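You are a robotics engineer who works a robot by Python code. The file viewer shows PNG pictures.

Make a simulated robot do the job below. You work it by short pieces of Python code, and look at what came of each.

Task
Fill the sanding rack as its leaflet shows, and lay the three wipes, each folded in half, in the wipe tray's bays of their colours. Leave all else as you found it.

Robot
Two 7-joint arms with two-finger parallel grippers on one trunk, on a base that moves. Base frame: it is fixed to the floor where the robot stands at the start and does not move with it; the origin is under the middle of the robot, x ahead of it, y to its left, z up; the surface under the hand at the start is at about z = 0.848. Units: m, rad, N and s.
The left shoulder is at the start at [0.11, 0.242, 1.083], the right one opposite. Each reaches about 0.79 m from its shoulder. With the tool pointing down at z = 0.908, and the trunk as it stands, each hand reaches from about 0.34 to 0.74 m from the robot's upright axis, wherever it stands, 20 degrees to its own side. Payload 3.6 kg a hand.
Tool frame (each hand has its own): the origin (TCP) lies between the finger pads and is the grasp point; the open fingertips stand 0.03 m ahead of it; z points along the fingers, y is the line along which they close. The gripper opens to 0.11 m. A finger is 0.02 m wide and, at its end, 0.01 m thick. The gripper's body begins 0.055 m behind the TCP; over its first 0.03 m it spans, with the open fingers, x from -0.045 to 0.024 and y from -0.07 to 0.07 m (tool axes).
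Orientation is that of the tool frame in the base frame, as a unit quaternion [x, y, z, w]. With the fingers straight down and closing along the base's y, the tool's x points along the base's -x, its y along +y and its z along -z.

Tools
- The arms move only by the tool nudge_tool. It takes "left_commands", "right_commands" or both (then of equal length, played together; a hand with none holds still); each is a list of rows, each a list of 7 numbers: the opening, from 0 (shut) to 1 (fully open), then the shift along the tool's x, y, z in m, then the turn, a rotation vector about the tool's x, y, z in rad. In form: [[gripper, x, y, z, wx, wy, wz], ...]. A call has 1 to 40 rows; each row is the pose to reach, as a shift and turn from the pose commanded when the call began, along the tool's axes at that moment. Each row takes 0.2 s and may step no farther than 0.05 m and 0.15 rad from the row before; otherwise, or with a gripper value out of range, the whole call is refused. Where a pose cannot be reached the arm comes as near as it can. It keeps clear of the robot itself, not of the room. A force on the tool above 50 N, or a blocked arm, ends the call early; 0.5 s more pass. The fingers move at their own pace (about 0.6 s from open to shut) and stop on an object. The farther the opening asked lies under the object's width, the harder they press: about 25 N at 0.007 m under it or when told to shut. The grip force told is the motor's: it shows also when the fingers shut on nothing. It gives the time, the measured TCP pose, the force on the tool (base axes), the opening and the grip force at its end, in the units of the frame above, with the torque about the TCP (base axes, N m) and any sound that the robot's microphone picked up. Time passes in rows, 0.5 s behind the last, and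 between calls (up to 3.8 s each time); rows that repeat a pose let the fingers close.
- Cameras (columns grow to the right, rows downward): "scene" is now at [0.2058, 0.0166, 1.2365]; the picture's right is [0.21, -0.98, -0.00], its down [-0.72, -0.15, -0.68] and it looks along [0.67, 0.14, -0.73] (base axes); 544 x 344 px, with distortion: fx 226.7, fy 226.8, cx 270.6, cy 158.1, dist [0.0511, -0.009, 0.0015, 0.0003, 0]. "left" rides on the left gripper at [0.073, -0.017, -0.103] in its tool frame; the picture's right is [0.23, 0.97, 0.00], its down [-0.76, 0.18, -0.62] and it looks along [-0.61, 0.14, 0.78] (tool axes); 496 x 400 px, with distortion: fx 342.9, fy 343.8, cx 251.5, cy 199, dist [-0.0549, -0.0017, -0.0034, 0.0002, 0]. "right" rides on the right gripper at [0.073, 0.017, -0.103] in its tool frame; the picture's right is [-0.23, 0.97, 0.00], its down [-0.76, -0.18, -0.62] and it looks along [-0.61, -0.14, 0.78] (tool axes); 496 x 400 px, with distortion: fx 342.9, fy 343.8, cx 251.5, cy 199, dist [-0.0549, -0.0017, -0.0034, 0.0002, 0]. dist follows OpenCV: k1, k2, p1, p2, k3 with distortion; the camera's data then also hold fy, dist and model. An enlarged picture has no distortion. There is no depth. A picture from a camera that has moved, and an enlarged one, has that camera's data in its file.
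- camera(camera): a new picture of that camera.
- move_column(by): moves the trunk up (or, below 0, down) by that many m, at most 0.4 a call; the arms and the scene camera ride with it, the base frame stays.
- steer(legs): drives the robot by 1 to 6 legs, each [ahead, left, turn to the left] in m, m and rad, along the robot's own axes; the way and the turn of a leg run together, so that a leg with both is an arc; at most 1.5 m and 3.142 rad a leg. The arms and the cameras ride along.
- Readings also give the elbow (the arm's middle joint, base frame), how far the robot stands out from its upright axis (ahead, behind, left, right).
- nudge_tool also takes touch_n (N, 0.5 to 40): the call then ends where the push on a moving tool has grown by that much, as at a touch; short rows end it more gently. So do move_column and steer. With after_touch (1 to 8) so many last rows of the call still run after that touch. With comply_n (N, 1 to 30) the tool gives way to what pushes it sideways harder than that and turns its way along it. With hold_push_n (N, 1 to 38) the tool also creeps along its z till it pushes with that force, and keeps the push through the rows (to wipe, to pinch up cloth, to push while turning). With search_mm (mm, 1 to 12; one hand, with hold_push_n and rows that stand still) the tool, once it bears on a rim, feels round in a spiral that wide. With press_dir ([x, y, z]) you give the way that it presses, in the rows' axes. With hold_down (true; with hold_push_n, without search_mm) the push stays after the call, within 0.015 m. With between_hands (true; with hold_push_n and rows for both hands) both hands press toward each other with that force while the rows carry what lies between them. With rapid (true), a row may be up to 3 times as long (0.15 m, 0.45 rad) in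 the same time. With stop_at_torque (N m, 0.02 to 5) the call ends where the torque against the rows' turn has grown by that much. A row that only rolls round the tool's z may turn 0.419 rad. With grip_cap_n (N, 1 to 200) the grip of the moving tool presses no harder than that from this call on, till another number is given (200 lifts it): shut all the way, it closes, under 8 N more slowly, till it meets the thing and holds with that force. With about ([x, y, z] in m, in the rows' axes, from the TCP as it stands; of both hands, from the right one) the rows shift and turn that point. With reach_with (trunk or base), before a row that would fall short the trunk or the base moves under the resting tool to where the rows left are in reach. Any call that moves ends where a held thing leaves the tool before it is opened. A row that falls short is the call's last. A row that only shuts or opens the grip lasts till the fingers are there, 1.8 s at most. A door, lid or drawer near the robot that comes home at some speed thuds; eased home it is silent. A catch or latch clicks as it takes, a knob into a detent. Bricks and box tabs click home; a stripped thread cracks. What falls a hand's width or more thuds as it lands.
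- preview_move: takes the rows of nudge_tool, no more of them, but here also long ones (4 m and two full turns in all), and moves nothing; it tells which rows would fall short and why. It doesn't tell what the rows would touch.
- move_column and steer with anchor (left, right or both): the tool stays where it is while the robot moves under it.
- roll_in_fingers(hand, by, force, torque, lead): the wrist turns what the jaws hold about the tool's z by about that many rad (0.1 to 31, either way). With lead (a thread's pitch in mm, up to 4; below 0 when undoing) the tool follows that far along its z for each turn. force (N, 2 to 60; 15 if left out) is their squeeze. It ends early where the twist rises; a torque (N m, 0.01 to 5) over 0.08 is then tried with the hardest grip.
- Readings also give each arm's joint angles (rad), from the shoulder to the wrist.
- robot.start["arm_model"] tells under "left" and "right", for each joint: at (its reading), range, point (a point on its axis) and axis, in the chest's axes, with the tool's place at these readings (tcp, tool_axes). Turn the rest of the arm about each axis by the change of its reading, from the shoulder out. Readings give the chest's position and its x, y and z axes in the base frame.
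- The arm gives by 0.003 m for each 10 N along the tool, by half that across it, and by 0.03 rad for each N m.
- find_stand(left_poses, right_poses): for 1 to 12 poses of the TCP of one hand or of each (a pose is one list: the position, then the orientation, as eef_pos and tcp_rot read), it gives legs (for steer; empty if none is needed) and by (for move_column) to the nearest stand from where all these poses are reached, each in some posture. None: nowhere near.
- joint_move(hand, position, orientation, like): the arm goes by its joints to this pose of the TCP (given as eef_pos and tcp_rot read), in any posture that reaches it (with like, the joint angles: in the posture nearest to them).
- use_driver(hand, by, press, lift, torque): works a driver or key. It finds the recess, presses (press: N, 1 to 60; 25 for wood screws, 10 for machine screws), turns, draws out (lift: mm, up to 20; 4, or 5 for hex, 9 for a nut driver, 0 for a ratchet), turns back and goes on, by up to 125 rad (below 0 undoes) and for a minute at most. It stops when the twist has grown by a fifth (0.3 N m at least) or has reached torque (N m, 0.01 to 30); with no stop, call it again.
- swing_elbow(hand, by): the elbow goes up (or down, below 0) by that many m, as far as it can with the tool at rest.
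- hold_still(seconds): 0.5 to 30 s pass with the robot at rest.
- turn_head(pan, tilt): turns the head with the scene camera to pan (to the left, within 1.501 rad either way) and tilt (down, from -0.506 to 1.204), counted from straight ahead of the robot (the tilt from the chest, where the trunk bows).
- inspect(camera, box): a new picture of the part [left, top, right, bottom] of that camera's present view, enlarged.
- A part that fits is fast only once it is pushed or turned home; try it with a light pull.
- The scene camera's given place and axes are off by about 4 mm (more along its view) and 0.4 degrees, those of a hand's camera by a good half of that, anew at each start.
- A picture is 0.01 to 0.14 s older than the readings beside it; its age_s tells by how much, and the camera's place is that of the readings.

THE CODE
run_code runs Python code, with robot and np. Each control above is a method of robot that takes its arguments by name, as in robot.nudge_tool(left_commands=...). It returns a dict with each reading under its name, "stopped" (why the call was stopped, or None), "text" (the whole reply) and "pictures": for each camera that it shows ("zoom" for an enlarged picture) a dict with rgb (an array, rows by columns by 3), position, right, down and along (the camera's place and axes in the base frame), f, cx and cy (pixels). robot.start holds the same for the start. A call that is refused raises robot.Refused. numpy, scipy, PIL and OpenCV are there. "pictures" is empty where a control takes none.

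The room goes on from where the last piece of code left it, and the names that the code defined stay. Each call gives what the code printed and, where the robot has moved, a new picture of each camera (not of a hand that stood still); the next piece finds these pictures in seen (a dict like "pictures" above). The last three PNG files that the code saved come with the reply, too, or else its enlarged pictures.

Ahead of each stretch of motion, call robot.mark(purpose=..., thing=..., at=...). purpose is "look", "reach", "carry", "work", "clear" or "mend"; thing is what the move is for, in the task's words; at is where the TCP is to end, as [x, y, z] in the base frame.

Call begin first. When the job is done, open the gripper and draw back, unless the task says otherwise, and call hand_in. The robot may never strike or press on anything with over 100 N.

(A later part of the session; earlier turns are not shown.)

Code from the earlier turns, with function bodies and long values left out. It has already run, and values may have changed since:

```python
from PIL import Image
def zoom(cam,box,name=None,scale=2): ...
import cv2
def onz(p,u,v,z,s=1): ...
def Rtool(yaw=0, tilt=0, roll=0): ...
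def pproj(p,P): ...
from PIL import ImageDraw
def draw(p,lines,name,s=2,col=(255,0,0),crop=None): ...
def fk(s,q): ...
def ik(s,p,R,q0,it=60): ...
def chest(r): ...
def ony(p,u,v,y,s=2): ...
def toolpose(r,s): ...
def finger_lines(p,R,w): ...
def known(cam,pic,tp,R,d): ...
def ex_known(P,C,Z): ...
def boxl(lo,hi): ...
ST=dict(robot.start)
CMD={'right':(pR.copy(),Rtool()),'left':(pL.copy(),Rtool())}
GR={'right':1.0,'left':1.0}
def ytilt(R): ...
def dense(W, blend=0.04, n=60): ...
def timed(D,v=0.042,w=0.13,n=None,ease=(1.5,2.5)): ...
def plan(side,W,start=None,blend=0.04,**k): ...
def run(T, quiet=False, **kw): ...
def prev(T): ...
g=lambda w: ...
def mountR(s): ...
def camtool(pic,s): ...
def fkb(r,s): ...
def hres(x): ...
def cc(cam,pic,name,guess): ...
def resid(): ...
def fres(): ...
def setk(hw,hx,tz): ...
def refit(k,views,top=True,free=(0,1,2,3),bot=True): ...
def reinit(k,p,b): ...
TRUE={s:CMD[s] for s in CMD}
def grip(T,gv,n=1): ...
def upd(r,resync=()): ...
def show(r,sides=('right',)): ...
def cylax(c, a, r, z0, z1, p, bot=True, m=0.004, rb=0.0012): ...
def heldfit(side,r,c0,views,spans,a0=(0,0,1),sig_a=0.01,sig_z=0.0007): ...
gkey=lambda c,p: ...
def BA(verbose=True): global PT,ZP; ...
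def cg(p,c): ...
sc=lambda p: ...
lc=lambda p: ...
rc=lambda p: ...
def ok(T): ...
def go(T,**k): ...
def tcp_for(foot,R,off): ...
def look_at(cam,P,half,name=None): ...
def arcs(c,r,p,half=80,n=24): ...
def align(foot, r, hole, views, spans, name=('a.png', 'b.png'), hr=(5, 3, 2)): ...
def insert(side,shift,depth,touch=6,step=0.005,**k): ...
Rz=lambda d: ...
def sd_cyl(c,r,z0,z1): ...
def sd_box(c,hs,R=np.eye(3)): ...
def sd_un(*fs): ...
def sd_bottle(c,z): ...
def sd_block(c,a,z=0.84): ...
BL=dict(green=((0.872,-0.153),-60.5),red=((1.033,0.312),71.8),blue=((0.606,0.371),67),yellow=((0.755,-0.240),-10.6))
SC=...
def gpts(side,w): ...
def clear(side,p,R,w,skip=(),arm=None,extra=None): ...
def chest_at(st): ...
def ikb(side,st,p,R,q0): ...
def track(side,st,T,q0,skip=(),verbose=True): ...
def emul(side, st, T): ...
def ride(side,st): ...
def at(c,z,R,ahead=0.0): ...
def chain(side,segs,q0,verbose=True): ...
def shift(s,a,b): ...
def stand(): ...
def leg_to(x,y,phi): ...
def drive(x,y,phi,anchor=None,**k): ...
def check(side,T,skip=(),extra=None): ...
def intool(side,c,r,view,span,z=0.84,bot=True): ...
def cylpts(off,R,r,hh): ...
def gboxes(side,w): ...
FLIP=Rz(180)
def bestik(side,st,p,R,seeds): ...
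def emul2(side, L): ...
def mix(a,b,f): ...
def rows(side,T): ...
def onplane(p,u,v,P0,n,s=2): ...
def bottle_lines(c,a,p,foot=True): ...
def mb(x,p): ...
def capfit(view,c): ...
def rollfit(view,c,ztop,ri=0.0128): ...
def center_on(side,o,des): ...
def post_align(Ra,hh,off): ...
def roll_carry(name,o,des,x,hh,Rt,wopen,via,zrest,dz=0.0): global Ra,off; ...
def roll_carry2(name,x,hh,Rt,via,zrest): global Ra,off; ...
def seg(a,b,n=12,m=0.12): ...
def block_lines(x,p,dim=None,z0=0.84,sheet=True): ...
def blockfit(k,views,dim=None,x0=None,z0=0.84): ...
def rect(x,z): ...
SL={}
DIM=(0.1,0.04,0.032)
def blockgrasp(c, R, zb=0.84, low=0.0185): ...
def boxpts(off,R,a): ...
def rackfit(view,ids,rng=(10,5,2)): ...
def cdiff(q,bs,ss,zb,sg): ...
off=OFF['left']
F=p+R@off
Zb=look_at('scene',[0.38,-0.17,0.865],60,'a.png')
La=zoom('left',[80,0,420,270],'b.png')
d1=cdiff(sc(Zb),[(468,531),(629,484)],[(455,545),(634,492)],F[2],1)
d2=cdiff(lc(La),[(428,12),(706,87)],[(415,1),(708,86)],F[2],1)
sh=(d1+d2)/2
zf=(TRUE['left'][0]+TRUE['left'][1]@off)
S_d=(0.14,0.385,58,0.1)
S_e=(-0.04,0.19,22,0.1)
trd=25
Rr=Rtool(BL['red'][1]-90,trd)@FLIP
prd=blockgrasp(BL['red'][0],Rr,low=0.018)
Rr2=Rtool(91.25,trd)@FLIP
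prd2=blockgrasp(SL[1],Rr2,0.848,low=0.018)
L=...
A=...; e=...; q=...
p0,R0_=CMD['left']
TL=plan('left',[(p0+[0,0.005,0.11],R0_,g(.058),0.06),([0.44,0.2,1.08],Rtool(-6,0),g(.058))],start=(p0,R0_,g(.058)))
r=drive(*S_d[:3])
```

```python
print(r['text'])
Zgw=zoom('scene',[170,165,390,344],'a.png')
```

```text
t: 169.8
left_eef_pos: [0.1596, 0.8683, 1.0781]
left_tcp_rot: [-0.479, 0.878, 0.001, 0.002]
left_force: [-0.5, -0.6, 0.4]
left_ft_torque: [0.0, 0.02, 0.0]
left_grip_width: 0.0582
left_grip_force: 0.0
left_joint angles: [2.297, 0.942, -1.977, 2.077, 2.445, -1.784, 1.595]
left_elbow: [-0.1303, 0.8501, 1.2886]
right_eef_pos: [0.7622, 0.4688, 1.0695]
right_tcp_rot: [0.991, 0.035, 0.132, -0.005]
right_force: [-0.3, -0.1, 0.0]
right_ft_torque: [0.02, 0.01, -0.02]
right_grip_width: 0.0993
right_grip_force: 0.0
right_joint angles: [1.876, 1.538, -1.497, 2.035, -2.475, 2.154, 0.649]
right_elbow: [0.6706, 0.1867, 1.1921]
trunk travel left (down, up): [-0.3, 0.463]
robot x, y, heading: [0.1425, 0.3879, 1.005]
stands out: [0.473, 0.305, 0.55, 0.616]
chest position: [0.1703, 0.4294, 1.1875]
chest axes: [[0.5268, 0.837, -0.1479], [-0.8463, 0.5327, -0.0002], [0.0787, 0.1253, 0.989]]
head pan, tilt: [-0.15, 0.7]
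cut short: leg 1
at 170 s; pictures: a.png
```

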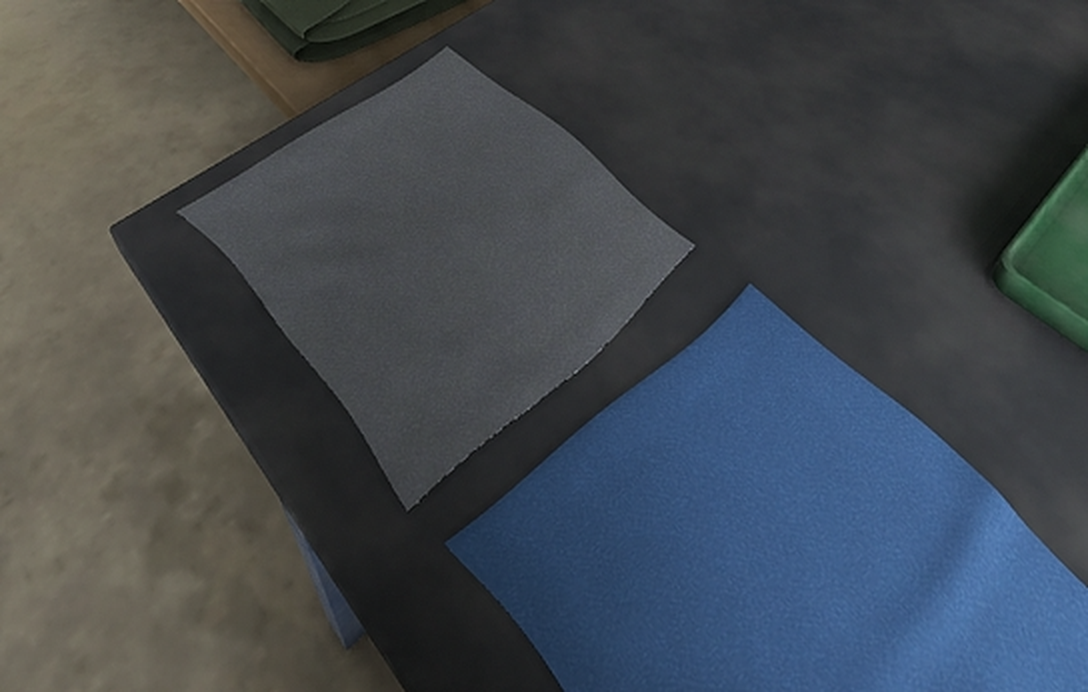

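```python
T=plan('right',[(prd-Rr[:,2]*0.10,Rr,1.0,0.05),(prd-Rr[:,2]*0.04,Rr,1.0)],ease=(1.5,3))
assert check('right',T)>8
r=go({'right':T})
Rc=zoom('right',[60,40,460,300])
x,e=blockfit('red',[rc(Rc)],DIM);print(x,e)
x2,e=blockfit('red',[rc(Rc)]);print(x2,e)
draw(rc(Rc),block_lines(x,rc(Rc),DIM),'a.png')
p,R=TRUE['right'];print(R.T@(np.r_[x[:2],0.84]-p),Rr.T@(np.r_[BL['red'][0],0.84]-prd))
```

```text
right rows 11 ikerr 0.0001 q [ 1.6   1.44 -1.76  1.04 -2.17  1.25  0.74] [('red', 25), ('tray', 34), ('table', 54), ('leaflet', 74)]
t 172.2 stopped: None
  right [1.0043 0.3196 0.9257] err mm [ 1.  -0.5  0. ] rot [-1. -0. -3.] yaw/tilt [160.8  25. ] F [0.1, -0.7, 0.3] T [0.02, 0.02, -0.04] w 0.11 gf 0.0 q [1.497, 1.433, -1.625, 1.028, -2.203, 1.274, 0.714]
  * right joints allow a turn about the tool's z of [2.269, -3.665]
[1.0308 0.3097 0.0715] 0.8198040928839447
[  52.6443   78.6736    0.0713  515.7567  205.3993 -950.6925] 0.038721042864040406
[-0.0106  0.0005  0.0896] [-0.0109 -0.      0.0494]
at 172 s; pictures: scene, right, a.png
```

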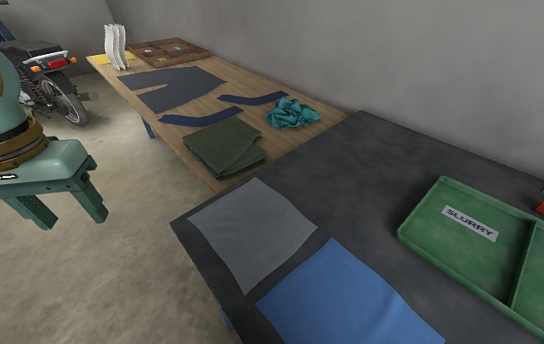

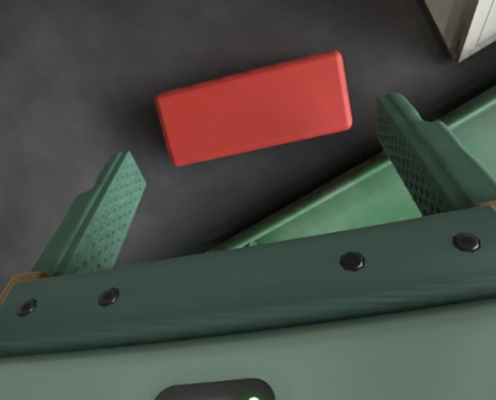

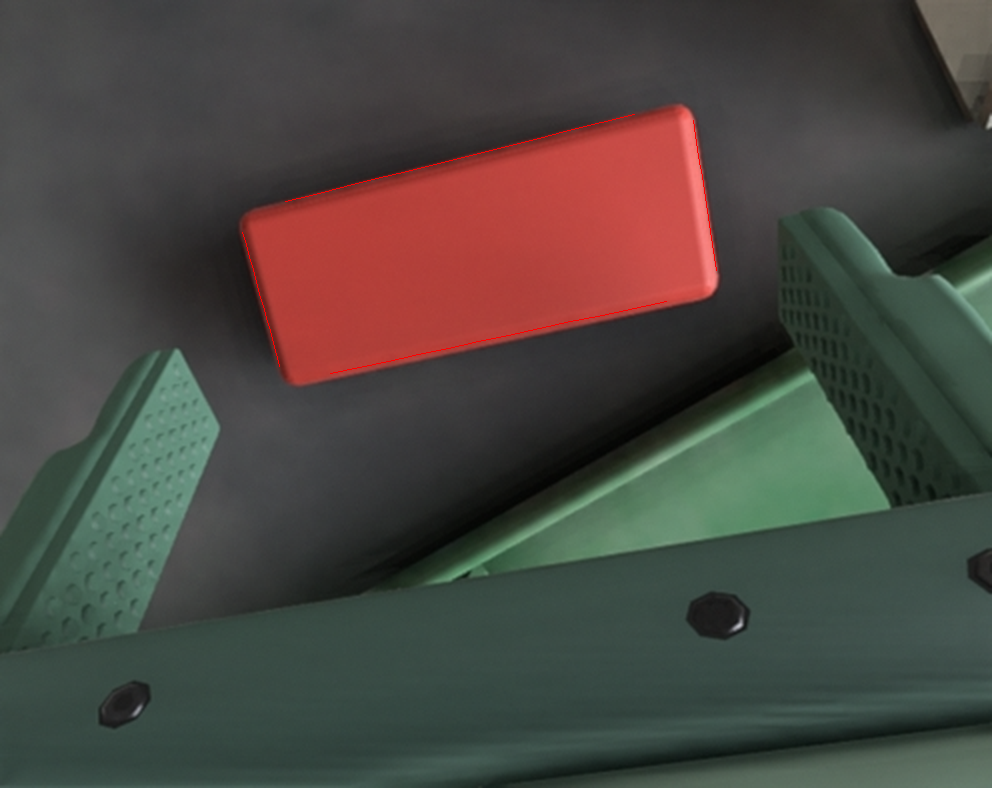

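```python
p0,R0_=CMD['right'];R1n=Rz(0.5)@R0_;tg=p0+R0_[:,2]*0.040+R0_[:,1]*0.0005
r=go({'right':grip(plan('right',[(tg,R1n,1.0)],v=0.016,ease=(1,2)),0.0)})
Rc=zoom('right',[60,40,460,300])
x,e=blockfit('red',[rc(Rc)],(0.1015,0.0412,0.032),x);print(x,e)
draw(rc(Rc),block_lines(x,rc(Rc),(0.1015,0.0412,0.032)),'a.png')
p,R=TRUE['right'];off=R.T@(np.r_[x[:2],0.84]-p);print(off,x[2]*1000-ytilt(R)[0]);Rc_red=Rc
```

```text
t 174.6 stopped: None
  right [1.0197 0.313  0.8889] err mm [ 0.5 -1.1 -0.6] rot [-1. -1. -3.] yaw/tilt [161.3  25.1] F [-0.7, 1.1, 0.3] T [0.0, 0.03, -0.03] w 0.0992 gf 24.8 q [1.384, 1.335, -1.623, 0.829, -2.051, 1.126, 0.663]
  * right joints allow a turn about the tool's z of [2.269, -3.665]
[1.0306 0.3095 0.0714] 0.2668381746095281
[-0.0103 -0.0002  0.0491] -89.87599468963019
at 175 s; pictures: scene, right, a.png
```

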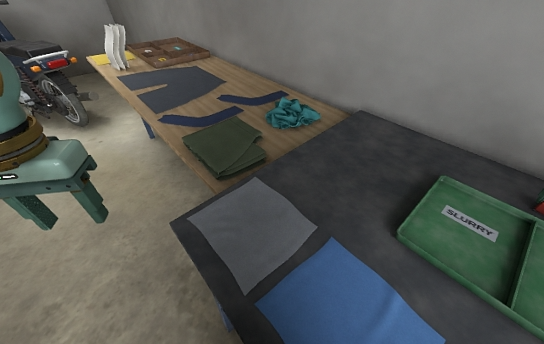

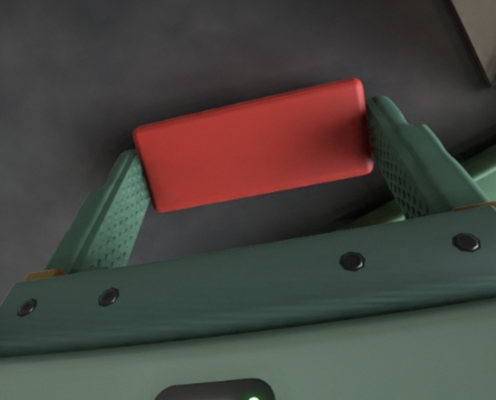

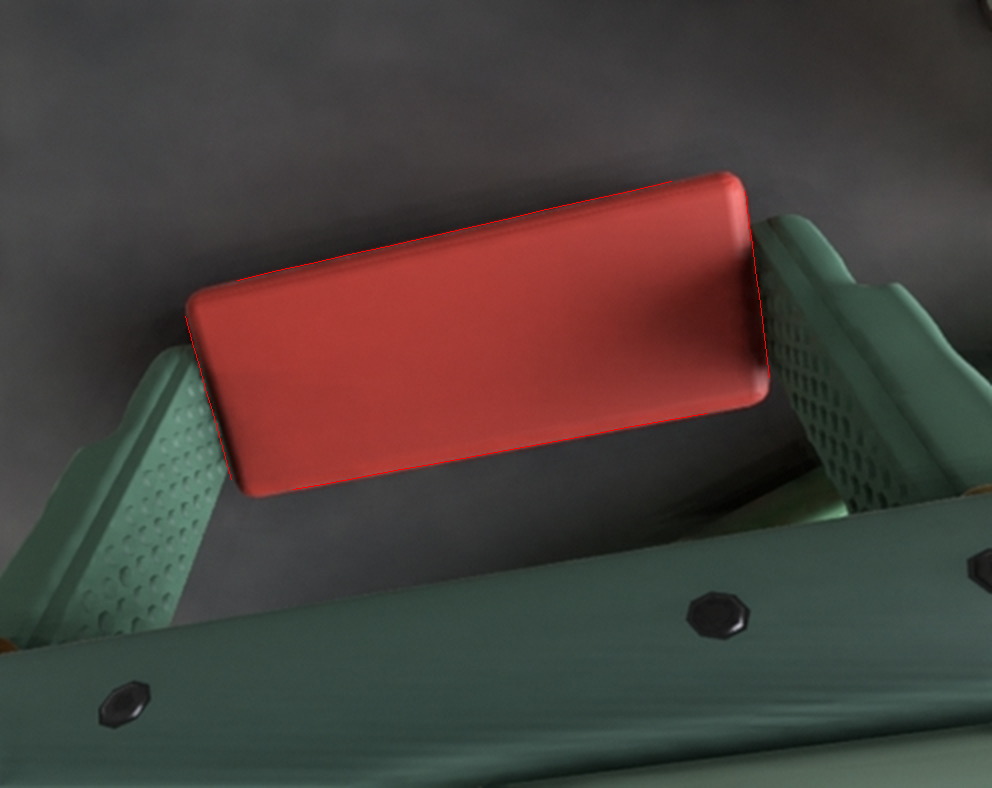

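```python
def emul3(L):
    s=stand();kw={}
    for i,side in enumerate(('left','right')):
        kw[side+'_commands']=rows(side,[shift((np.array(l[1+i][0]),l[1+i][1],0.3),(l[0][0],l[0][1],l[0][2],s[3]),s) for l in L])
    return robot.preview_move(**kw)['text']
def tip(p,R): return (np.array(p)-R[:,2]*0.03,R)
S_e=(-0.04,0.19,22,0.1)
RL0=Rtool(0,0);RR0=Rtool(0,0)@FLIP
for yb,phi,tl,tr_,pl_,pr_ in((0.045,25,28,28,0,0),(0.045,25,30,25,-10,10),(0.02,22,30,30,-10,10)):
    S_f=(0.145,yb,phi,0.1)
    A=[(S_e,tip([0.355,0.253,z],RL0),tip([0.525,0.253,z],RR0)) for z in(0.95,0.84,1.02)]
    RL1=Rtool(pl_,tl);RR1=Rtool(pr_,tr_)@FLIP
    B=[(S_f,tip([0.737,y,z],RL1),tip([0.907,y,z],RR1)) for y,z in((-0.014,1.0),(-0.014,0.94),(0.106,0.85))]
    print(yb,phi,tl,emul3(A+B)[:300])
    for i,side in enumerate(('left','right')):
        q=np.array(ST[side+'_joint angles'])
        for l in A[1:2]+B:
            q,e,Aa=ikb(side,l[0],*l[1+i],q);print('   ',side,q.round(2),round(e,3),clear(side,*l[1+i],0.0,('tray','table','red'),Aa)[:1])
```

```text
0.045 25 28 left hand would fall short: row 4, 5, 6 (row 4: joint 2 at its end (1 is at the shoulder); short by 0.095 m and 0.209 rad; another posture of the arm reaches the last pose; with reach_with the robot looks for a place from which the rows are in reach)
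    left [ 1.71 -0.12 -1.97  1.52  1.98 -1.39  1.65] 0.0 [('deck', 120)]
    left [ 1.62 -0.37 -1.37  0.88  1.42 -1.7   1.65] 0.162 [('water', 125)]
    left [ 1.45 -0.37 -1.37  0.87  1.26 -1.69  1.62] 0.168 [('big', 75)]
    left [ 1.32 -0.37 -1.46  0.8   1.15 -1.35  1.2 ] 0.0 [('small', 35)]
    right [ 1.48  0.48 -1.6   1.39 -2.26  1.67  0.8 ] 0.0 [('top', 110)]
    right [ 1.76  0.81 -1.61  1.33 -2.4   1.54  0.56] 0.0 [('soap', 151)]
    right [ 1.64  0.81 -1.61  1.32 -2.43  1.42  0.64] 0.0 [('leaflet', 127)]
    right [ 1.48  0.39 -1.6   0.87 -2.46  1.27  0.75] 0.0 [('water', 88)]
0.045 25 30 left hand would fall short: row 4, 5, 6 (row 4: joint 2 at its end (1 is at the shoulder); short by 0.079 m and 0.192 rad; another posture of the arm reaches the last pose; with reach_with the robot looks for a place from which the rows are in reach)
    left [ 1.71 -0.12 -1.97  1.52  1.98 -1.39  1.65] 0.0 [('deck', 120)]
    left [ 1.58 -0.37 -1.31  0.92  1.33 -1.61  1.39] 0.13 [('mid', 125)]
    left [ 1.41 -0.37 -1.31  0.91  1.17 -1.58  1.35] 0.134 [('mid', 72)]
    left [ 1.27 -0.3  -1.39  0.9   1.11 -1.3   0.99] 0.0 [('top', 30)]
    right [ 1.48  0.48 -1.6   1.39 -2.26  1.67  0.8 ] 0.0 [('top', 110)]
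    right [ 1.76  0.83 -1.58  1.28 -2.28  1.5   0.32] 0.0 [('soap', 150)]
    right [ 1.63  0.82 -1.58  1.27 -2.3   1.38  0.4 ] 0.0 [('leaflet', 125)]
    right [ 1.48  0.41 -1.57  0.85 -2.34  1.22  0.5 ] 0.0 [('leaflet', 86)]
0.02 22 30 left hand would fall short: row 4, 5 (row 4: joint 2 at its end (1 is at the shoulder); short by 0.022 m and 0.052 rad; another posture of the arm reaches the last pose; with reach_with the robot looks for a place from which the rows are in reach)
    left [ 1.71 -0.12 -1.97  1.52  1.98 -1.39  1.65] 0.0 [('deck', 120)]
    left [ 1.62 -0.37 -1.38  0.92  1.43 -1.56  1.31] 0.055 [('mid', 125)]
    left [ 1.46 -0.37 -1.38  0.9   1.27 -1.51  1.28] 0.059 [('mid', 72)]
    left [ 1.31 -0.13 -1.45  1.06  1.17 -1.3   1.07] 0.0 [('top', 30)]
    right [ 1.48  0.48 -1.6   1.39 -2.26  1.67  0.8 ] 0.0 [('top', 110)]
    right [ 1.74  0.71 -1.58  1.28 -2.35  1.43  0.43] 0.0 [('soap', 151)]
    right [ 1.62  0.7  -1.58  1.26 -2.39  1.32  0.51] 0.0 [('leaflet', 126)]
    right [ 1.46  0.26 -1.57  0.75 -2.41  1.15  0.57] 0.0 [('water', 78)]
at 175 s; pictures: scene
```

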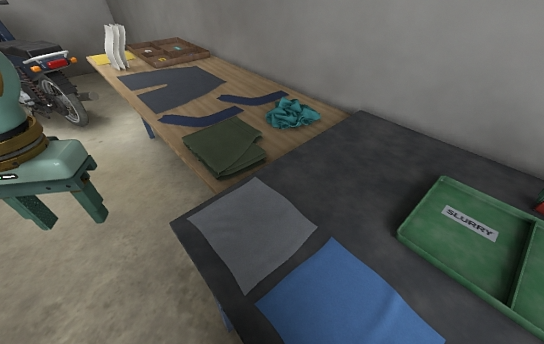

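```python
qL=np.array([1.4,-0.1,-1.45,1.0,1.2,-1.4,1.2]);qR=np.array([1.5,0.5,-1.6,1.0,-2.4,1.3,0.6])
for yb in(0.0,0.03):
  for phi in(8,14,20):
    for tl,pl_,tr_,pr_ in((25,-15,35,0),(25,-15,40,5),(32,-20,35,10)):
        S_f=(0.145,yb,phi,0.1);out=[]
        for y,z in((-0.014,0.95),(-0.014,0.85),(0.106,0.95),(0.106,0.85)):
            a=ikb('left',S_f,*tip([0.737,y,z],Rtool(pl_,tl)),qL);b=ikb('right',S_f,*tip([0.907,y,z],Rtool(pr_,tr_)@FLIP),qR)
            out.append((round(a[0][1],2) if a[1]<1e-3 else 'X',round(a[0][3],2),round(b[0][3],2) if b[1]<1e-3 else 'X'))
        print(yb,phi,tl,pl_,tr_,pr_,[tuple(str(v) for v in o) for o in out])
```

```text
0.0 8 25 -15 35 0 [('-0.04', '1.23', '0.8'), ('-0.06', '1.12', '0.55'), ('0.3', '1.49', 'X'), ('0.28', '1.39', 'X')]
0.0 8 25 -15 40 5 [('-0.04', '1.23', '0.97'), ('-0.06', '1.12', '0.76'), ('0.3', '1.49', 'X'), ('0.28', '1.39', 'X')]
0.0 8 32 -20 35 10 [('0.04', '1.38', '0.87'), ('0.02', '1.26', '0.65'), ('0.38', '1.61', 'X'), ('0.36', '1.5', 'X')]
0.0 14 25 -15 35 0 [('-0.21', '1.05', '1.05'), ('-0.24', '0.92', '0.88'), ('0.13', '1.34', '0.19'), ('0.11', '1.23', 'X')]
0.0 14 25 -15 40 5 [('-0.21', '1.05', '1.17'), ('-0.24', '0.92', '1.01'), ('0.13', '1.34', '0.67'), ('0.11', '1.23', 'X')]
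0.0 14 32 -20 35 10 [('-0.11', '1.23', '1.09'), ('-0.14', '1.09', '0.93'), ('0.22', '1.47', '0.54'), ('0.2', '1.35', 'X')]
0.0 20 25 -15 35 0 [('X', '0.86', '1.23'), ('X', '0.76', '1.09'), ('-0.04', '1.17', '0.78'), ('-0.06', '1.05', '0.51')]
0.0 20 25 -15 40 5 [('X', '0.86', '1.34'), ('X', '0.76', '1.19'), ('-0.04', '1.17', '0.95'), ('-0.06', '1.05', '0.75')]
0.0 20 32 -20 35 10 [('-0.28', '1.05', '1.27'), ('-0.31', '0.9', '1.13'), ('0.06', '1.32', '0.88'), ('0.03', '1.19', '0.67')]
0.03 8 25 -15 35 0 [('-0.14', '1.13', '0.91'), ('-0.16', '1.01', '0.71'), ('0.22', '1.44', 'X'), ('0.2', '1.34', 'X')]
0.03 8 25 -15 40 5 [('-0.14', '1.13', '1.05'), ('-0.16', '1.01', '0.87'), ('0.22', '1.44', '0.47'), ('0.2', '1.34', 'X')]
0.03 8 32 -20 35 10 [('-0.05', '1.29', '0.96'), ('-0.07', '1.17', '0.77'), ('0.3', '1.57', 'X'), ('0.28', '1.45', 'X')]
0.03 14 25 -15 35 0 [('-0.31', '0.93', '1.13'), ('-0.35', '0.78', '0.97'), ('0.05', '1.29', '0.63'), ('0.04', '1.18', 'X')]
0.03 14 25 -15 40 5 [('-0.31', '0.93', '1.24'), ('-0.35', '0.78', '1.08'), ('0.05', '1.29', '0.85'), ('0.04', '1.18', '0.6')]
0.03 14 32 -20 35 10 [('-0.21', '1.13', '1.16'), ('-0.24', '0.99', '1.01'), ('0.14', '1.42', '0.75'), ('0.12', '1.31', '0.47')]
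0.03 20 25 -15 35 0 [('X', '0.84', '1.3'), ('X', '0.81', '1.16'), ('-0.11', '1.12', '0.93'), ('-0.14', '0.99', '0.74')]
0.03 20 25 -15 40 5 [('X', '0.84', '1.4'), ('X', '0.81', '1.26'), ('-0.11', '1.12', '1.08'), ('-0.14', '0.99', '0.9')]
0.03 20 32 -20 35 10 [('-0.37', '0.94', '1.33'), ('X', '0.83', '1.19'), ('-0.02', '1.27', '1.01'), ('-0.04', '1.14', '0.84')]
at 175 s; pictures: none, as the robot has not moved
```

```python
off=np.array([-0.0103,0,0.0491]);EX=(boxpts(off,CMD['right'][1],71.4),0.1)
S_e=(-0.04,0.19,19,0.1);p0,R0_=CMD['right']
Rr2=Rtool(91.25,trd)@FLIP;hov=tcp_for([SL[1][0],SL[1][1],0.8685],Rr2,off)
T=plan('right',[(p0+[-0.02,0.005,0.09],R0_,0,0.06),([0.71,0.50,1.05],Rtool(70,trd)@FLIP,0)])
assert check('right',T[2:],('red',),EX)>10
s=tuple(stand());a=shift(T[-1],s,S_e);print(a[0],ytilt(a[1]))
print(emul2('right',[(s,t[0],t[1]) for t in T[::3]]+[(S_e,hov+[0,0,0.06],Rr2),(S_e,hov-[0,0,0.02],Rr2)]))
robot.mark(purpose='carry',thing='red block',at=list(hov-[0,0,0.02]))
r=go({'right':T})
r=drive(*S_e[:3])
```

```text
right rows 15 ikerr 0.0 q [ 1.73  1.71 -1.45  2.23 -2.06  1.5  -0.11] [('tray', 59), ('leaflet', 78), ('table', 81), ('small', 205)]
[ 0.4739 -0.0767  1.0498] [-148.8   25. ]
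every row is in reach
t 178.4 stopped: None
  right [0.7095 0.499  1.0493] err mm [-0.5 -1.  -0.7] rot [-3.  1.  0.] yaw/tilt [-110.    24.8] F [0.8, -0.1, -0.2] T [-0.04, -0.02, 0.01] w 0.0992 gf 25.1 q [1.644, 1.709, -1.361, 2.224, -2.049, 1.494, -0.112]
  * right joints allow a turn about the tool's z of [3.142, -2.793]
t 180.7 stopped: None
  left [0.2783 0.5555 1.0798] err mm [0. 0. 0.] rot [-0.  0. -0.] yaw/tilt [18.2  0.4] F [0.3, 0.8, -0.6] T [0.01, 0.03, 0.02] w 0.0582 gf 0.0 q [2.297, 0.942, -1.977, 2.077, 2.445, -1.784, 1.595]
  right [ 0.4731 -0.0785  1.0501] err mm [0. 0. 0.] rot [-0.  0. -0.] yaw/tilt [-149.2   24.7] F [0.4, 0.2, -0.2] T [-0.01, 0.01, 0.04] w 0.0992 gf 24.8 q [1.644, 1.709, -1.361, 2.224, -2.049, 1.496, -0.112]
leg [-0.27  -0.041 -0.677] stand [-0.042   0.1904 18.8136  0.0993] [-0.0442, 0.1907, 0.326] [0.473, 0.323, 0.55, 0.619]
at 181 s; pictures: scene, right, left
```

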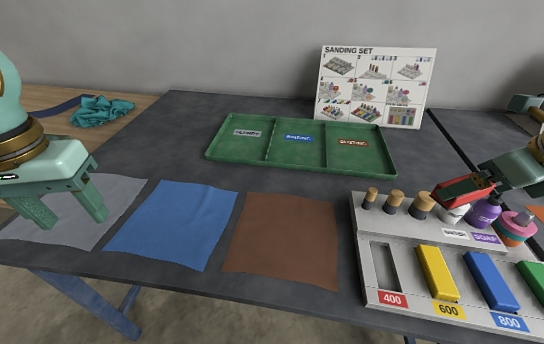

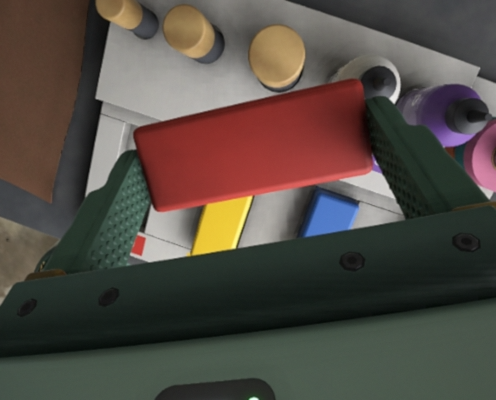

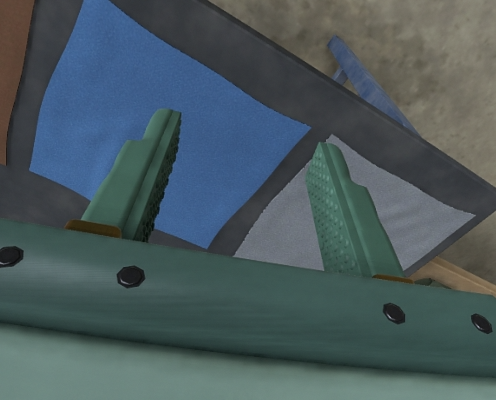

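```python
Zbw=zoom('scene',[195,180,365,300]);Zbu=zoom('scene',[90,170,260,280]);Ztr=zoom('scene',[195,90,410,190])
T=plan('right',[(hov+[0,0,0.07],Rr2,0,0.05),(hov,Rr2,0)],ease=(1.5,3))
assert check('right',T[:-2],('red',),EX)>6
r=go({'right':T})
p,R=TRUE['right'];F=p+R@off;print(F)
Zb=look_at('scene',[0.385,0.034,0.865],55,'a.png');Rf=zoom('right',[0,0,496,400])
draw(rc(Rf),sum([rect(SL[i],ZP['low']) for i in(1,2)],[])+block_lines([F[0],F[1],0.00125],rc(Rf),(0.1015,0.0412,0.032),F[2])+[PT['top_FL'],PT['low_FL']],'b.png')
```

```text
right rows 11 ikerr 0.0001 q [ 1.46  1.53 -1.57  2.29 -1.84  1.18 -0.9 ] [('top', 24), ('deck', 31), ('water', 36), ('mid', 43)]
t 183.6 stopped: None
  right [0.3947 0.0224 0.9189] err mm [ 2.  -0.4  1.6] rot [ 1.  3. -3.] yaw/tilt [-88.9  25. ] F [-0.2, 0.5, -0.4] T [0.04, 0.0, -0.01] w 0.0992 gf 25.1 q [1.339, 1.52, -1.538, 2.271, -1.868, 1.101, -0.885]
  * right joints allow a turn about the tool's z of [3.84, -2.094]
[0.3944 0.0339 0.8701]
at 184 s; pictures: scene, right, a.png, b.png
```

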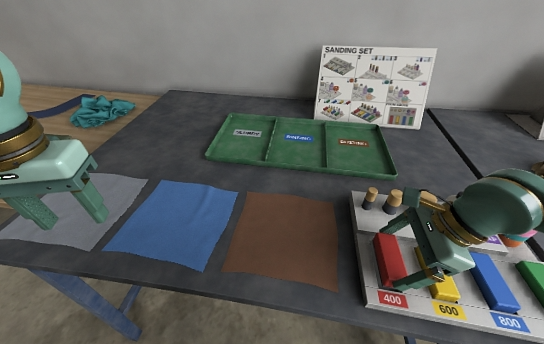

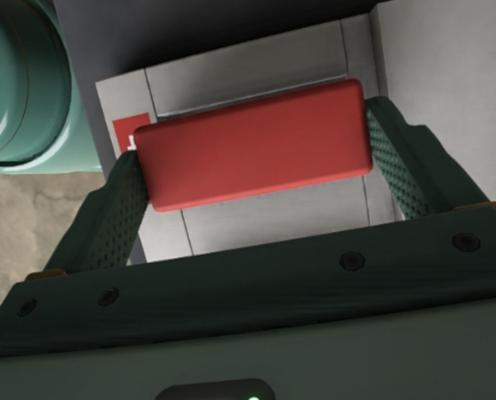

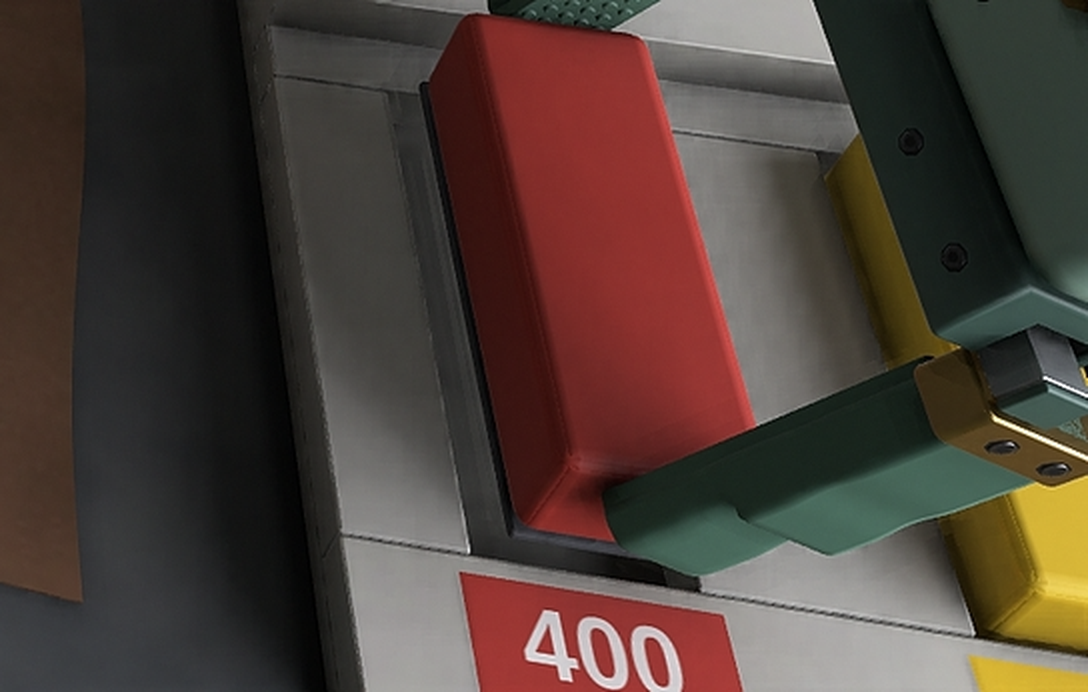

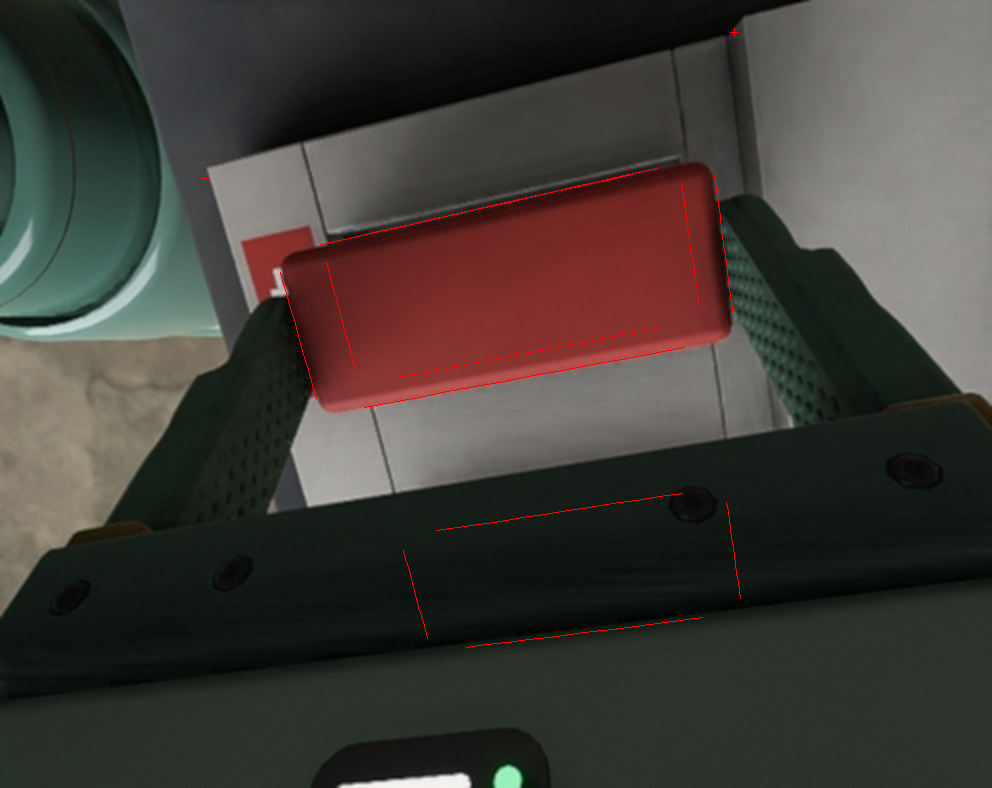

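```python
q=sc(Zb);a=[onz(q,510,536,F[2],2),onz(q,419,88,F[2],2)];b=[onz(q,470,554,ZP['low'],2),onz(q,388,92,ZP['low'],2)];print(a,b)
d1=np.mean(b,0)-np.mean(a,0)-[0,0.0015,0];print('scene',d1*1000,np.degrees(np.arctan2(*(a[1]-a[0])[1::-1])),np.degrees(np.arctan2(*(b[1]-b[0])[1::-1])))
q=rc(Rf);b=[onz(q,326,236,ZP['low'],2),onz(q,682,156,ZP['low'],2)];print(b)
d2=np.mean(b,0)-Rz(1.25)@[0,0.0215,0]-F;print('hand',d2*1000,np.degrees(np.arctan2(*(b[1]-b[0])[1::-1])))
print(onz(q,208,167,ZP['low'],2),PT['low_FL'],onz(q,742,17,ZP['top'],2),PT['top_FL'])
```

```text
[array([0.3424, 0.0505, 0.8701]), array([0.4406, 0.0532, 0.8701])] [array([0.3409, 0.0562, 0.8625]), array([0.4433, 0.0577, 0.8625])]
scene [ 0.611   3.5639 -7.6   ] 1.5778323281676423 0.8641916293099734
[array([0.3424, 0.0568, 0.8625]), array([0.4445, 0.0586, 0.8625])]
hand [-0.4137  2.3166 -7.6   ] 1.0045277974224327
[0.3128 0.0822 0.8625] [0.311  0.0793 0.8625] [0.4595 0.0856 0.8761] [0.4575 0.0827 0.8761]
at 184 s; pictures: none, as the robot has not moved
```

```python
r=insert('right',[0.0,0.0027],F[2]-0.848+0.004,touch=6,step=0.004)
zf=(TRUE['right'][0]+TRUE['right'][1]@off);print(zf)
Zb=look_at('scene',[0.385,0.034,0.865],55,'a.png')
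```

```text
t 185.9 stopped: stopped in row 8 (right hand): the force on the tool changed by as much as was asked; the commanded pose now lies on the row's line, as far along as the tool got
  right [0.3941 0.0252 0.8967] err mm [0. 0. 0.] rot [ 0.  0. -0.] yaw/tilt [-88.9  25. ] F [0.9, -0.6, 1.1] T [0.02, -0.04, 0.01] w 0.0992 gf 25.1 q [1.292, 1.487, -1.559, 2.246, -1.902, 1.04, -0.855]
  * right joints allow a turn about the tool's z of [3.84, -2.094]
  * stopped in row 8 (right hand) the force on the tool changed by as much as was asked; the commanded pose now lies on the row's line, as far along as the tool got
[0.3939 0.0367 0.8478]
at 186 s; pictures: scene, right, a.png
```

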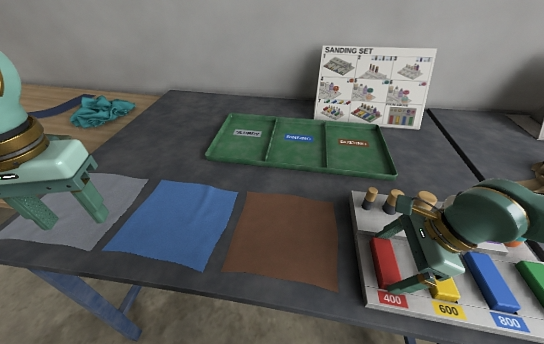

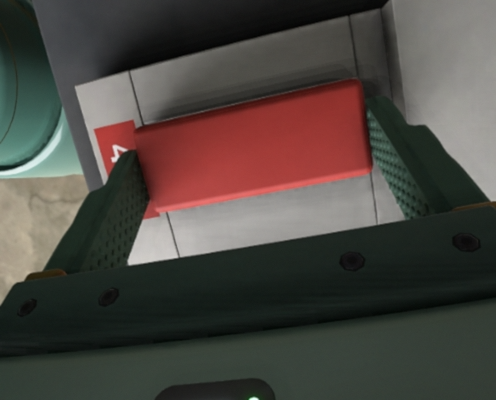

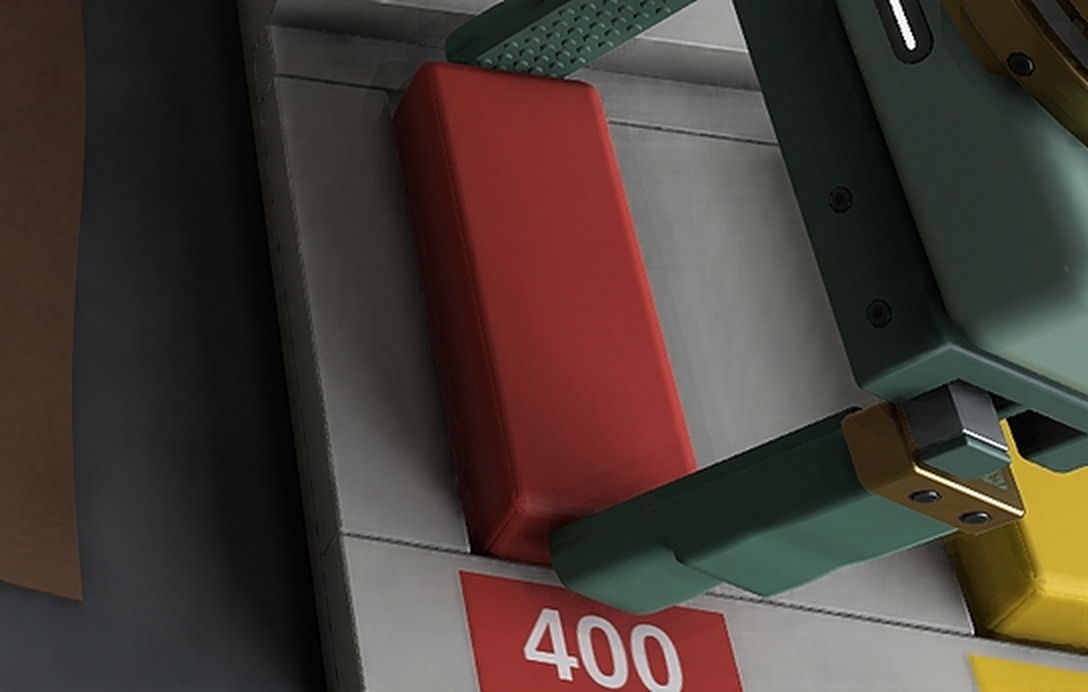

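```python
def topdown(p,x0,x1,y0,y1,z=0.841,res=0.0006,name=None,grid=0.05,lines=()):
    xs=np.arange(x1,x0,-res);ys=np.arange(y1,y0,-res);X,Y=np.meshgrid(xs,ys,indexing='ij')
    uv=pproj(p,np.stack([X.ravel(),Y.ravel(),np.full(X.size,z)],1)).reshape(*X.shape,2).astype(np.float32)
    im=cv2.remap(p['rgb'],uv[...,0],uv[...,1],cv2.INTER_CUBIC);raw=im.copy()
    if name:
        I=Image.fromarray(im);d=ImageDraw.Draw(I);px=lambda x,y:((y1-y)/res,(x1-x)/res)
        for x in np.arange(np.ceil(x0/grid)*grid,x1,grid):
            d.text((2,px(x,0)[1]-5),f'{x:.2f}',fill=(255,255,0))
            for y in np.arange(np.ceil(y0/grid)*grid,y1,grid):
                u,v=px(x,y);d.line([u-3,v,u+3,v],fill=(255,255,0));d.line([u,v-3,u,v+3],fill=(255,255,0))
        for y in np.arange(np.ceil(y0/grid)*grid,y1,grid): d.text((px(0,y)[0]-10,2),f'{y:.2f}',fill=(255,255,0))
        for l in lines: d.line([px(a[0],a[1]) for a in l],fill=(255,0,0))
        I.save(name)
    return raw,xs,ys
topdown(sc(Zbw),0.28,0.60,0.08,0.42,res=0.0004,name='a.png');topdown(sc(Zgw),0.28,0.60,0.38,0.98,name='b.png');topdown(sc(Ztr),0.64,1.02,-0.1,0.6,z=0.86,res=0.0007,name='c.png');
```

```text
at 186 s; pictures: a.png, b.png, c.png
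```

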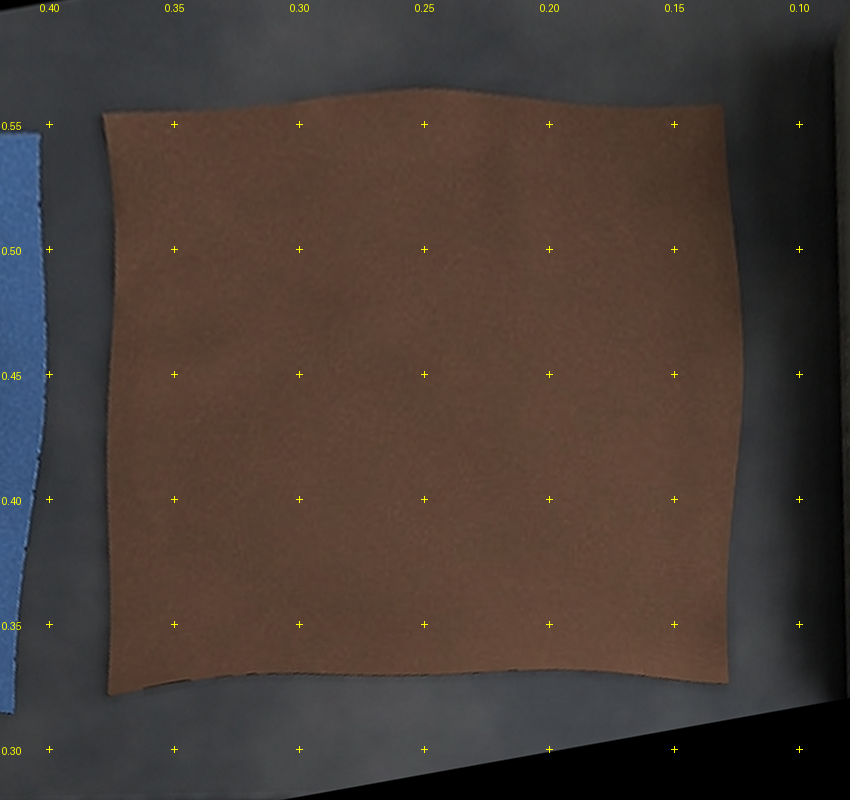

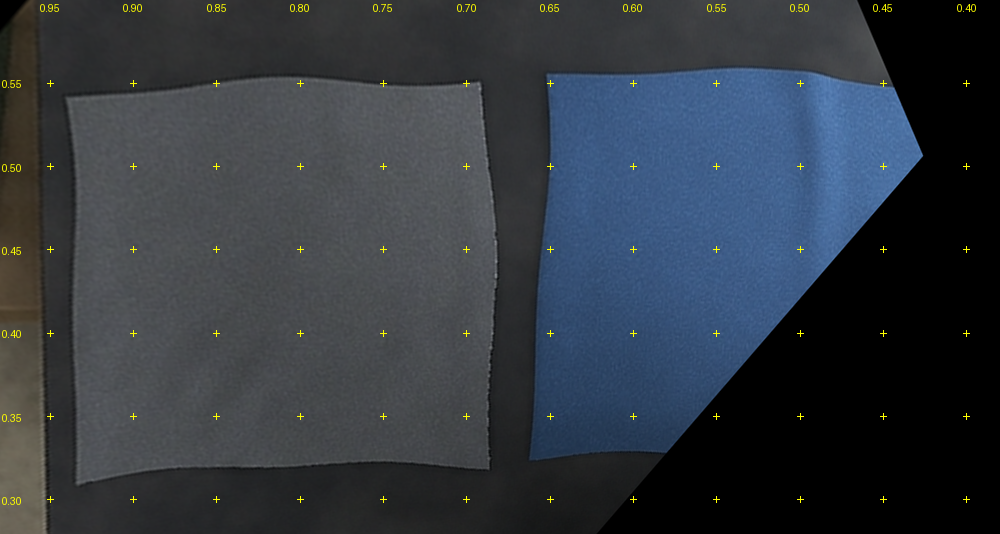

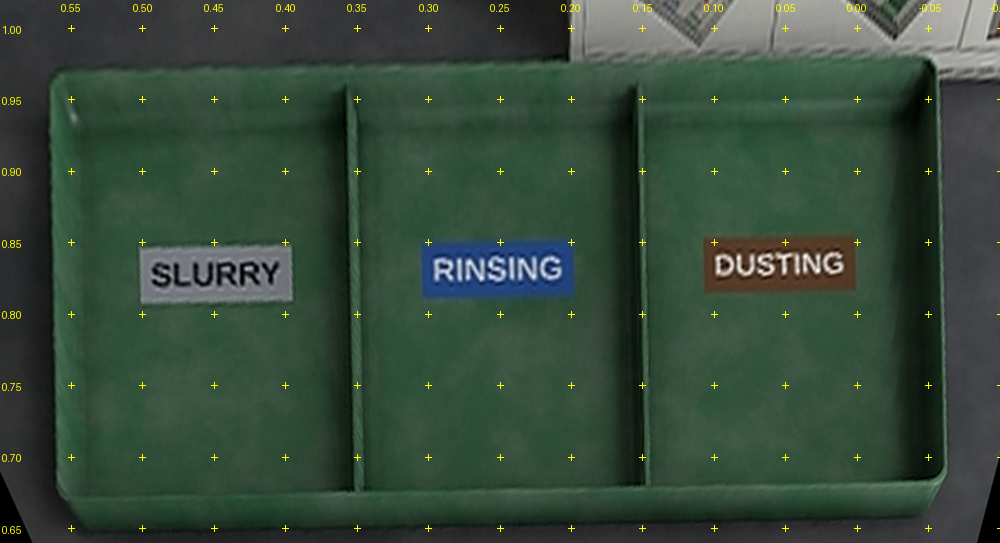

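```python
SC['red']=sd_block(SL[1],1.25,0.848)
WP=dict(brown=((0.360,0.2515),(0.534,0.2510)),blue=((0.357,0.5355),(0.529,0.5275)),grey=((0.351,0.8105),(0.524,0.8125)))
p0,R0_=CMD['right'];wp=0.05
aL=np.r_[WP['brown'][0],0.878];aR=np.r_[WP['brown'][1],0.878]
TR=plan('right',[(p0+[-0.003,0,0.085],R0_,g(.106),0.04),([0.47,0.13,1.02],Rtool(40,12)@FLIP,g(.07),0.06),(aR+[0,0,0.06],RR0,g(wp),0.04),(aR,RR0,g(wp))],start=(p0,R0_,g(.106)),ease=(2,3))
TL=plan('left',[([0.34,0.36,1.02],RL0,g(wp),0.08),(aL+[0,0,0.05],RL0,g(wp),0.04),(aL,RL0,g(wp))],n=len(TR),ease=(4,3))
check('right',TR,('deck',));check('left',TL)
assert ok({'left':TL,'right':TR})
robot.mark(purpose='clear',thing='red block',at=list(p0+[0,0,0.085]))
r=go({'right':[(p0,R0_,g(.106))]},quiet=True)
robot.mark(purpose='reach',thing='brown wipe',at=list(aR-[0,0,0.007]))
r=go({'left':TL,'right':TR})
Zb=look_at('scene',[0.45,0.25,0.86],100,'a.png')
```

```text
right rows 19 ikerr 0.0001 q [ 1.42  0.38 -1.45  1.27 -2.4   1.8   0.64] [('red', 2), ('top', 2), ('table', 8), ('small', 50)]
left rows 19 ikerr 0.0002 q [ 1.74 -0.06 -1.97  1.56  1.99 -1.39  1.68] [('table', 8), ('deck', 123), ('top', 126), ('tray', 382)]
t 190.7 stopped: None
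  left [0.3584 0.2501 0.878 ] err mm [-1.6 -1.4  0. ] rot [-1. -0. -1.] yaw/tilt [-0.1  0.1] F [-0.5, -1.2, -1.4] T [0.01, 0.04, 0.0] w 0.0503 gf 0.1 q [1.749, -0.066, -1.974, 1.571, 1.995, -1.375, 1.681]
  right [0.5324 0.251  0.8787] err mm [-1.6 -0.   0.7] rot [-2.  4.  3.] yaw/tilt [-179.8    0.2] F [-0.2, 1.1, -0.1] T [-0.01, 0.02, 0.01] w 0.0506 gf 0.0 q [1.421, 0.387, -1.459, 1.286, -2.398, 1.805, 0.656]
  * left joints allow a turn about the tool's z of [4.887, -1.745]
  * right joints allow a turn about the tool's z of [2.618, -3.84]
at 191 s; pictures: scene, right, left, a.png
```

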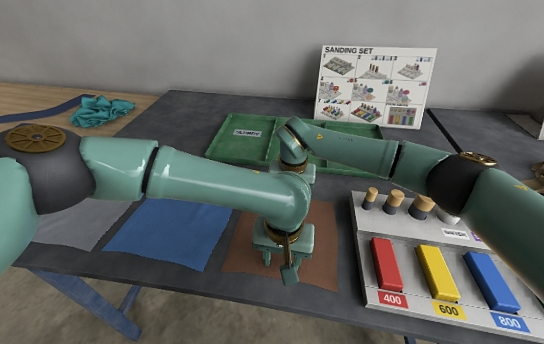

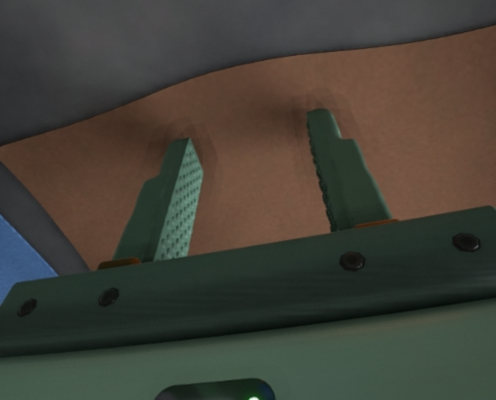

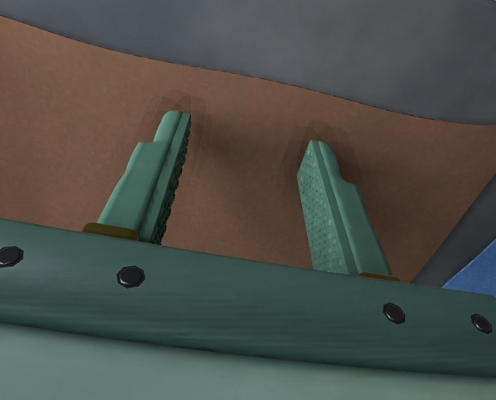

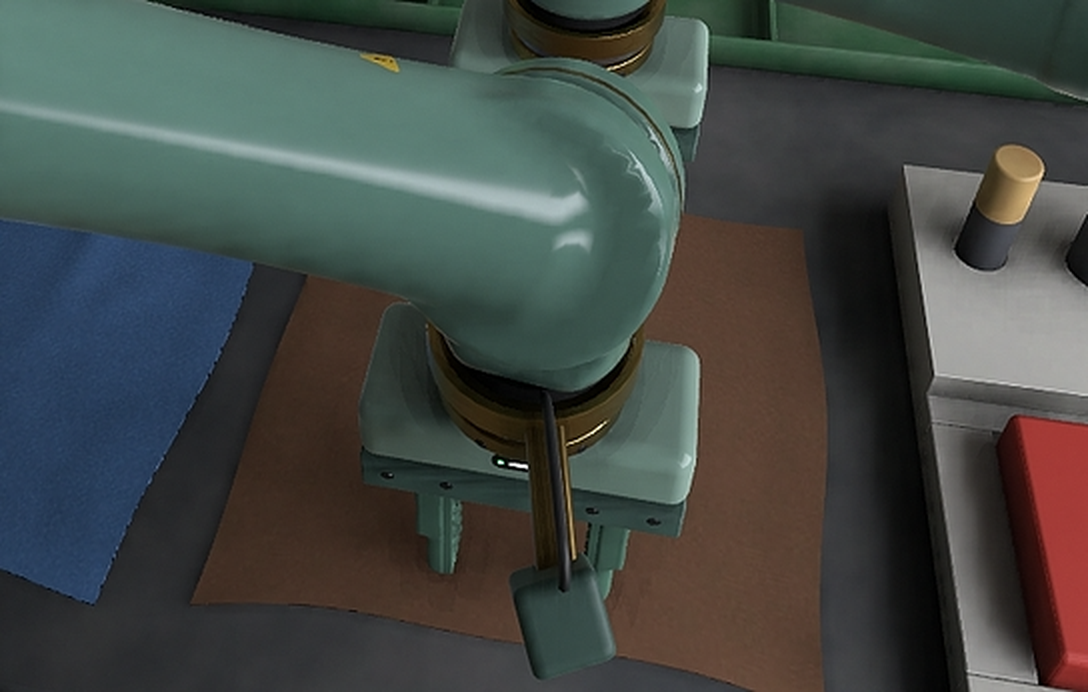

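```python
def pinch(push=5,down=0.005):
    T={}
    for s_ in('left','right'):
        p,R=CMD[s_];p=p-[0,0,down];T[s_]=[(p,R,GR[s_])]*4+[(p,R,0.0)]*2
    return go(T,hold_push_n=push)
robot.mark(purpose='work',thing='brown wipe',at=list(aR-[0,0,0.007]))
r=pinch()
Zb=look_at('scene',[0.42,0.25,0.86],100,'a.png');Rc=zoom('right',[100,30,400,270],'b.png');Lc=zoom('left',[100,30,400,270],'c.png')
```

```text
t 196.9 stopped: None
  left [0.3578 0.2499 0.8714] err mm [0. 0. 0.] rot [ 0. -0. -0.] yaw/tilt [-0.1  0.4] F [-0.8, -0.5, 3.2] T [0.0, 0.02, -0.01] w 0.0095 gf 25.2 q [1.733, -0.068, -1.983, 1.564, 1.972, -1.365, 1.679]
  right [0.5318 0.2507 0.8715] err mm [0. 0. 0.] rot [-0.  0.  0.] yaw/tilt [-179.7    0.3] F [-1.9, 1.1, 6.7] T [0.0, 0.01, 0.02] w 0.0041 gf 3.2 q [1.407, 0.386, -1.457, 1.281, -2.4, 1.782, 0.661]
  * left_mean force [0.25, 0.34, 4.86]
  * right_mean force [-0.51, 0.7, 4.94]
  * left joints allow a turn about the tool's z of [4.887, -1.745]
  * right joints allow a turn about the tool's z of [2.618, -3.84]
at 197 s; pictures: scene, right, left, a.png, b.png, c.png
```

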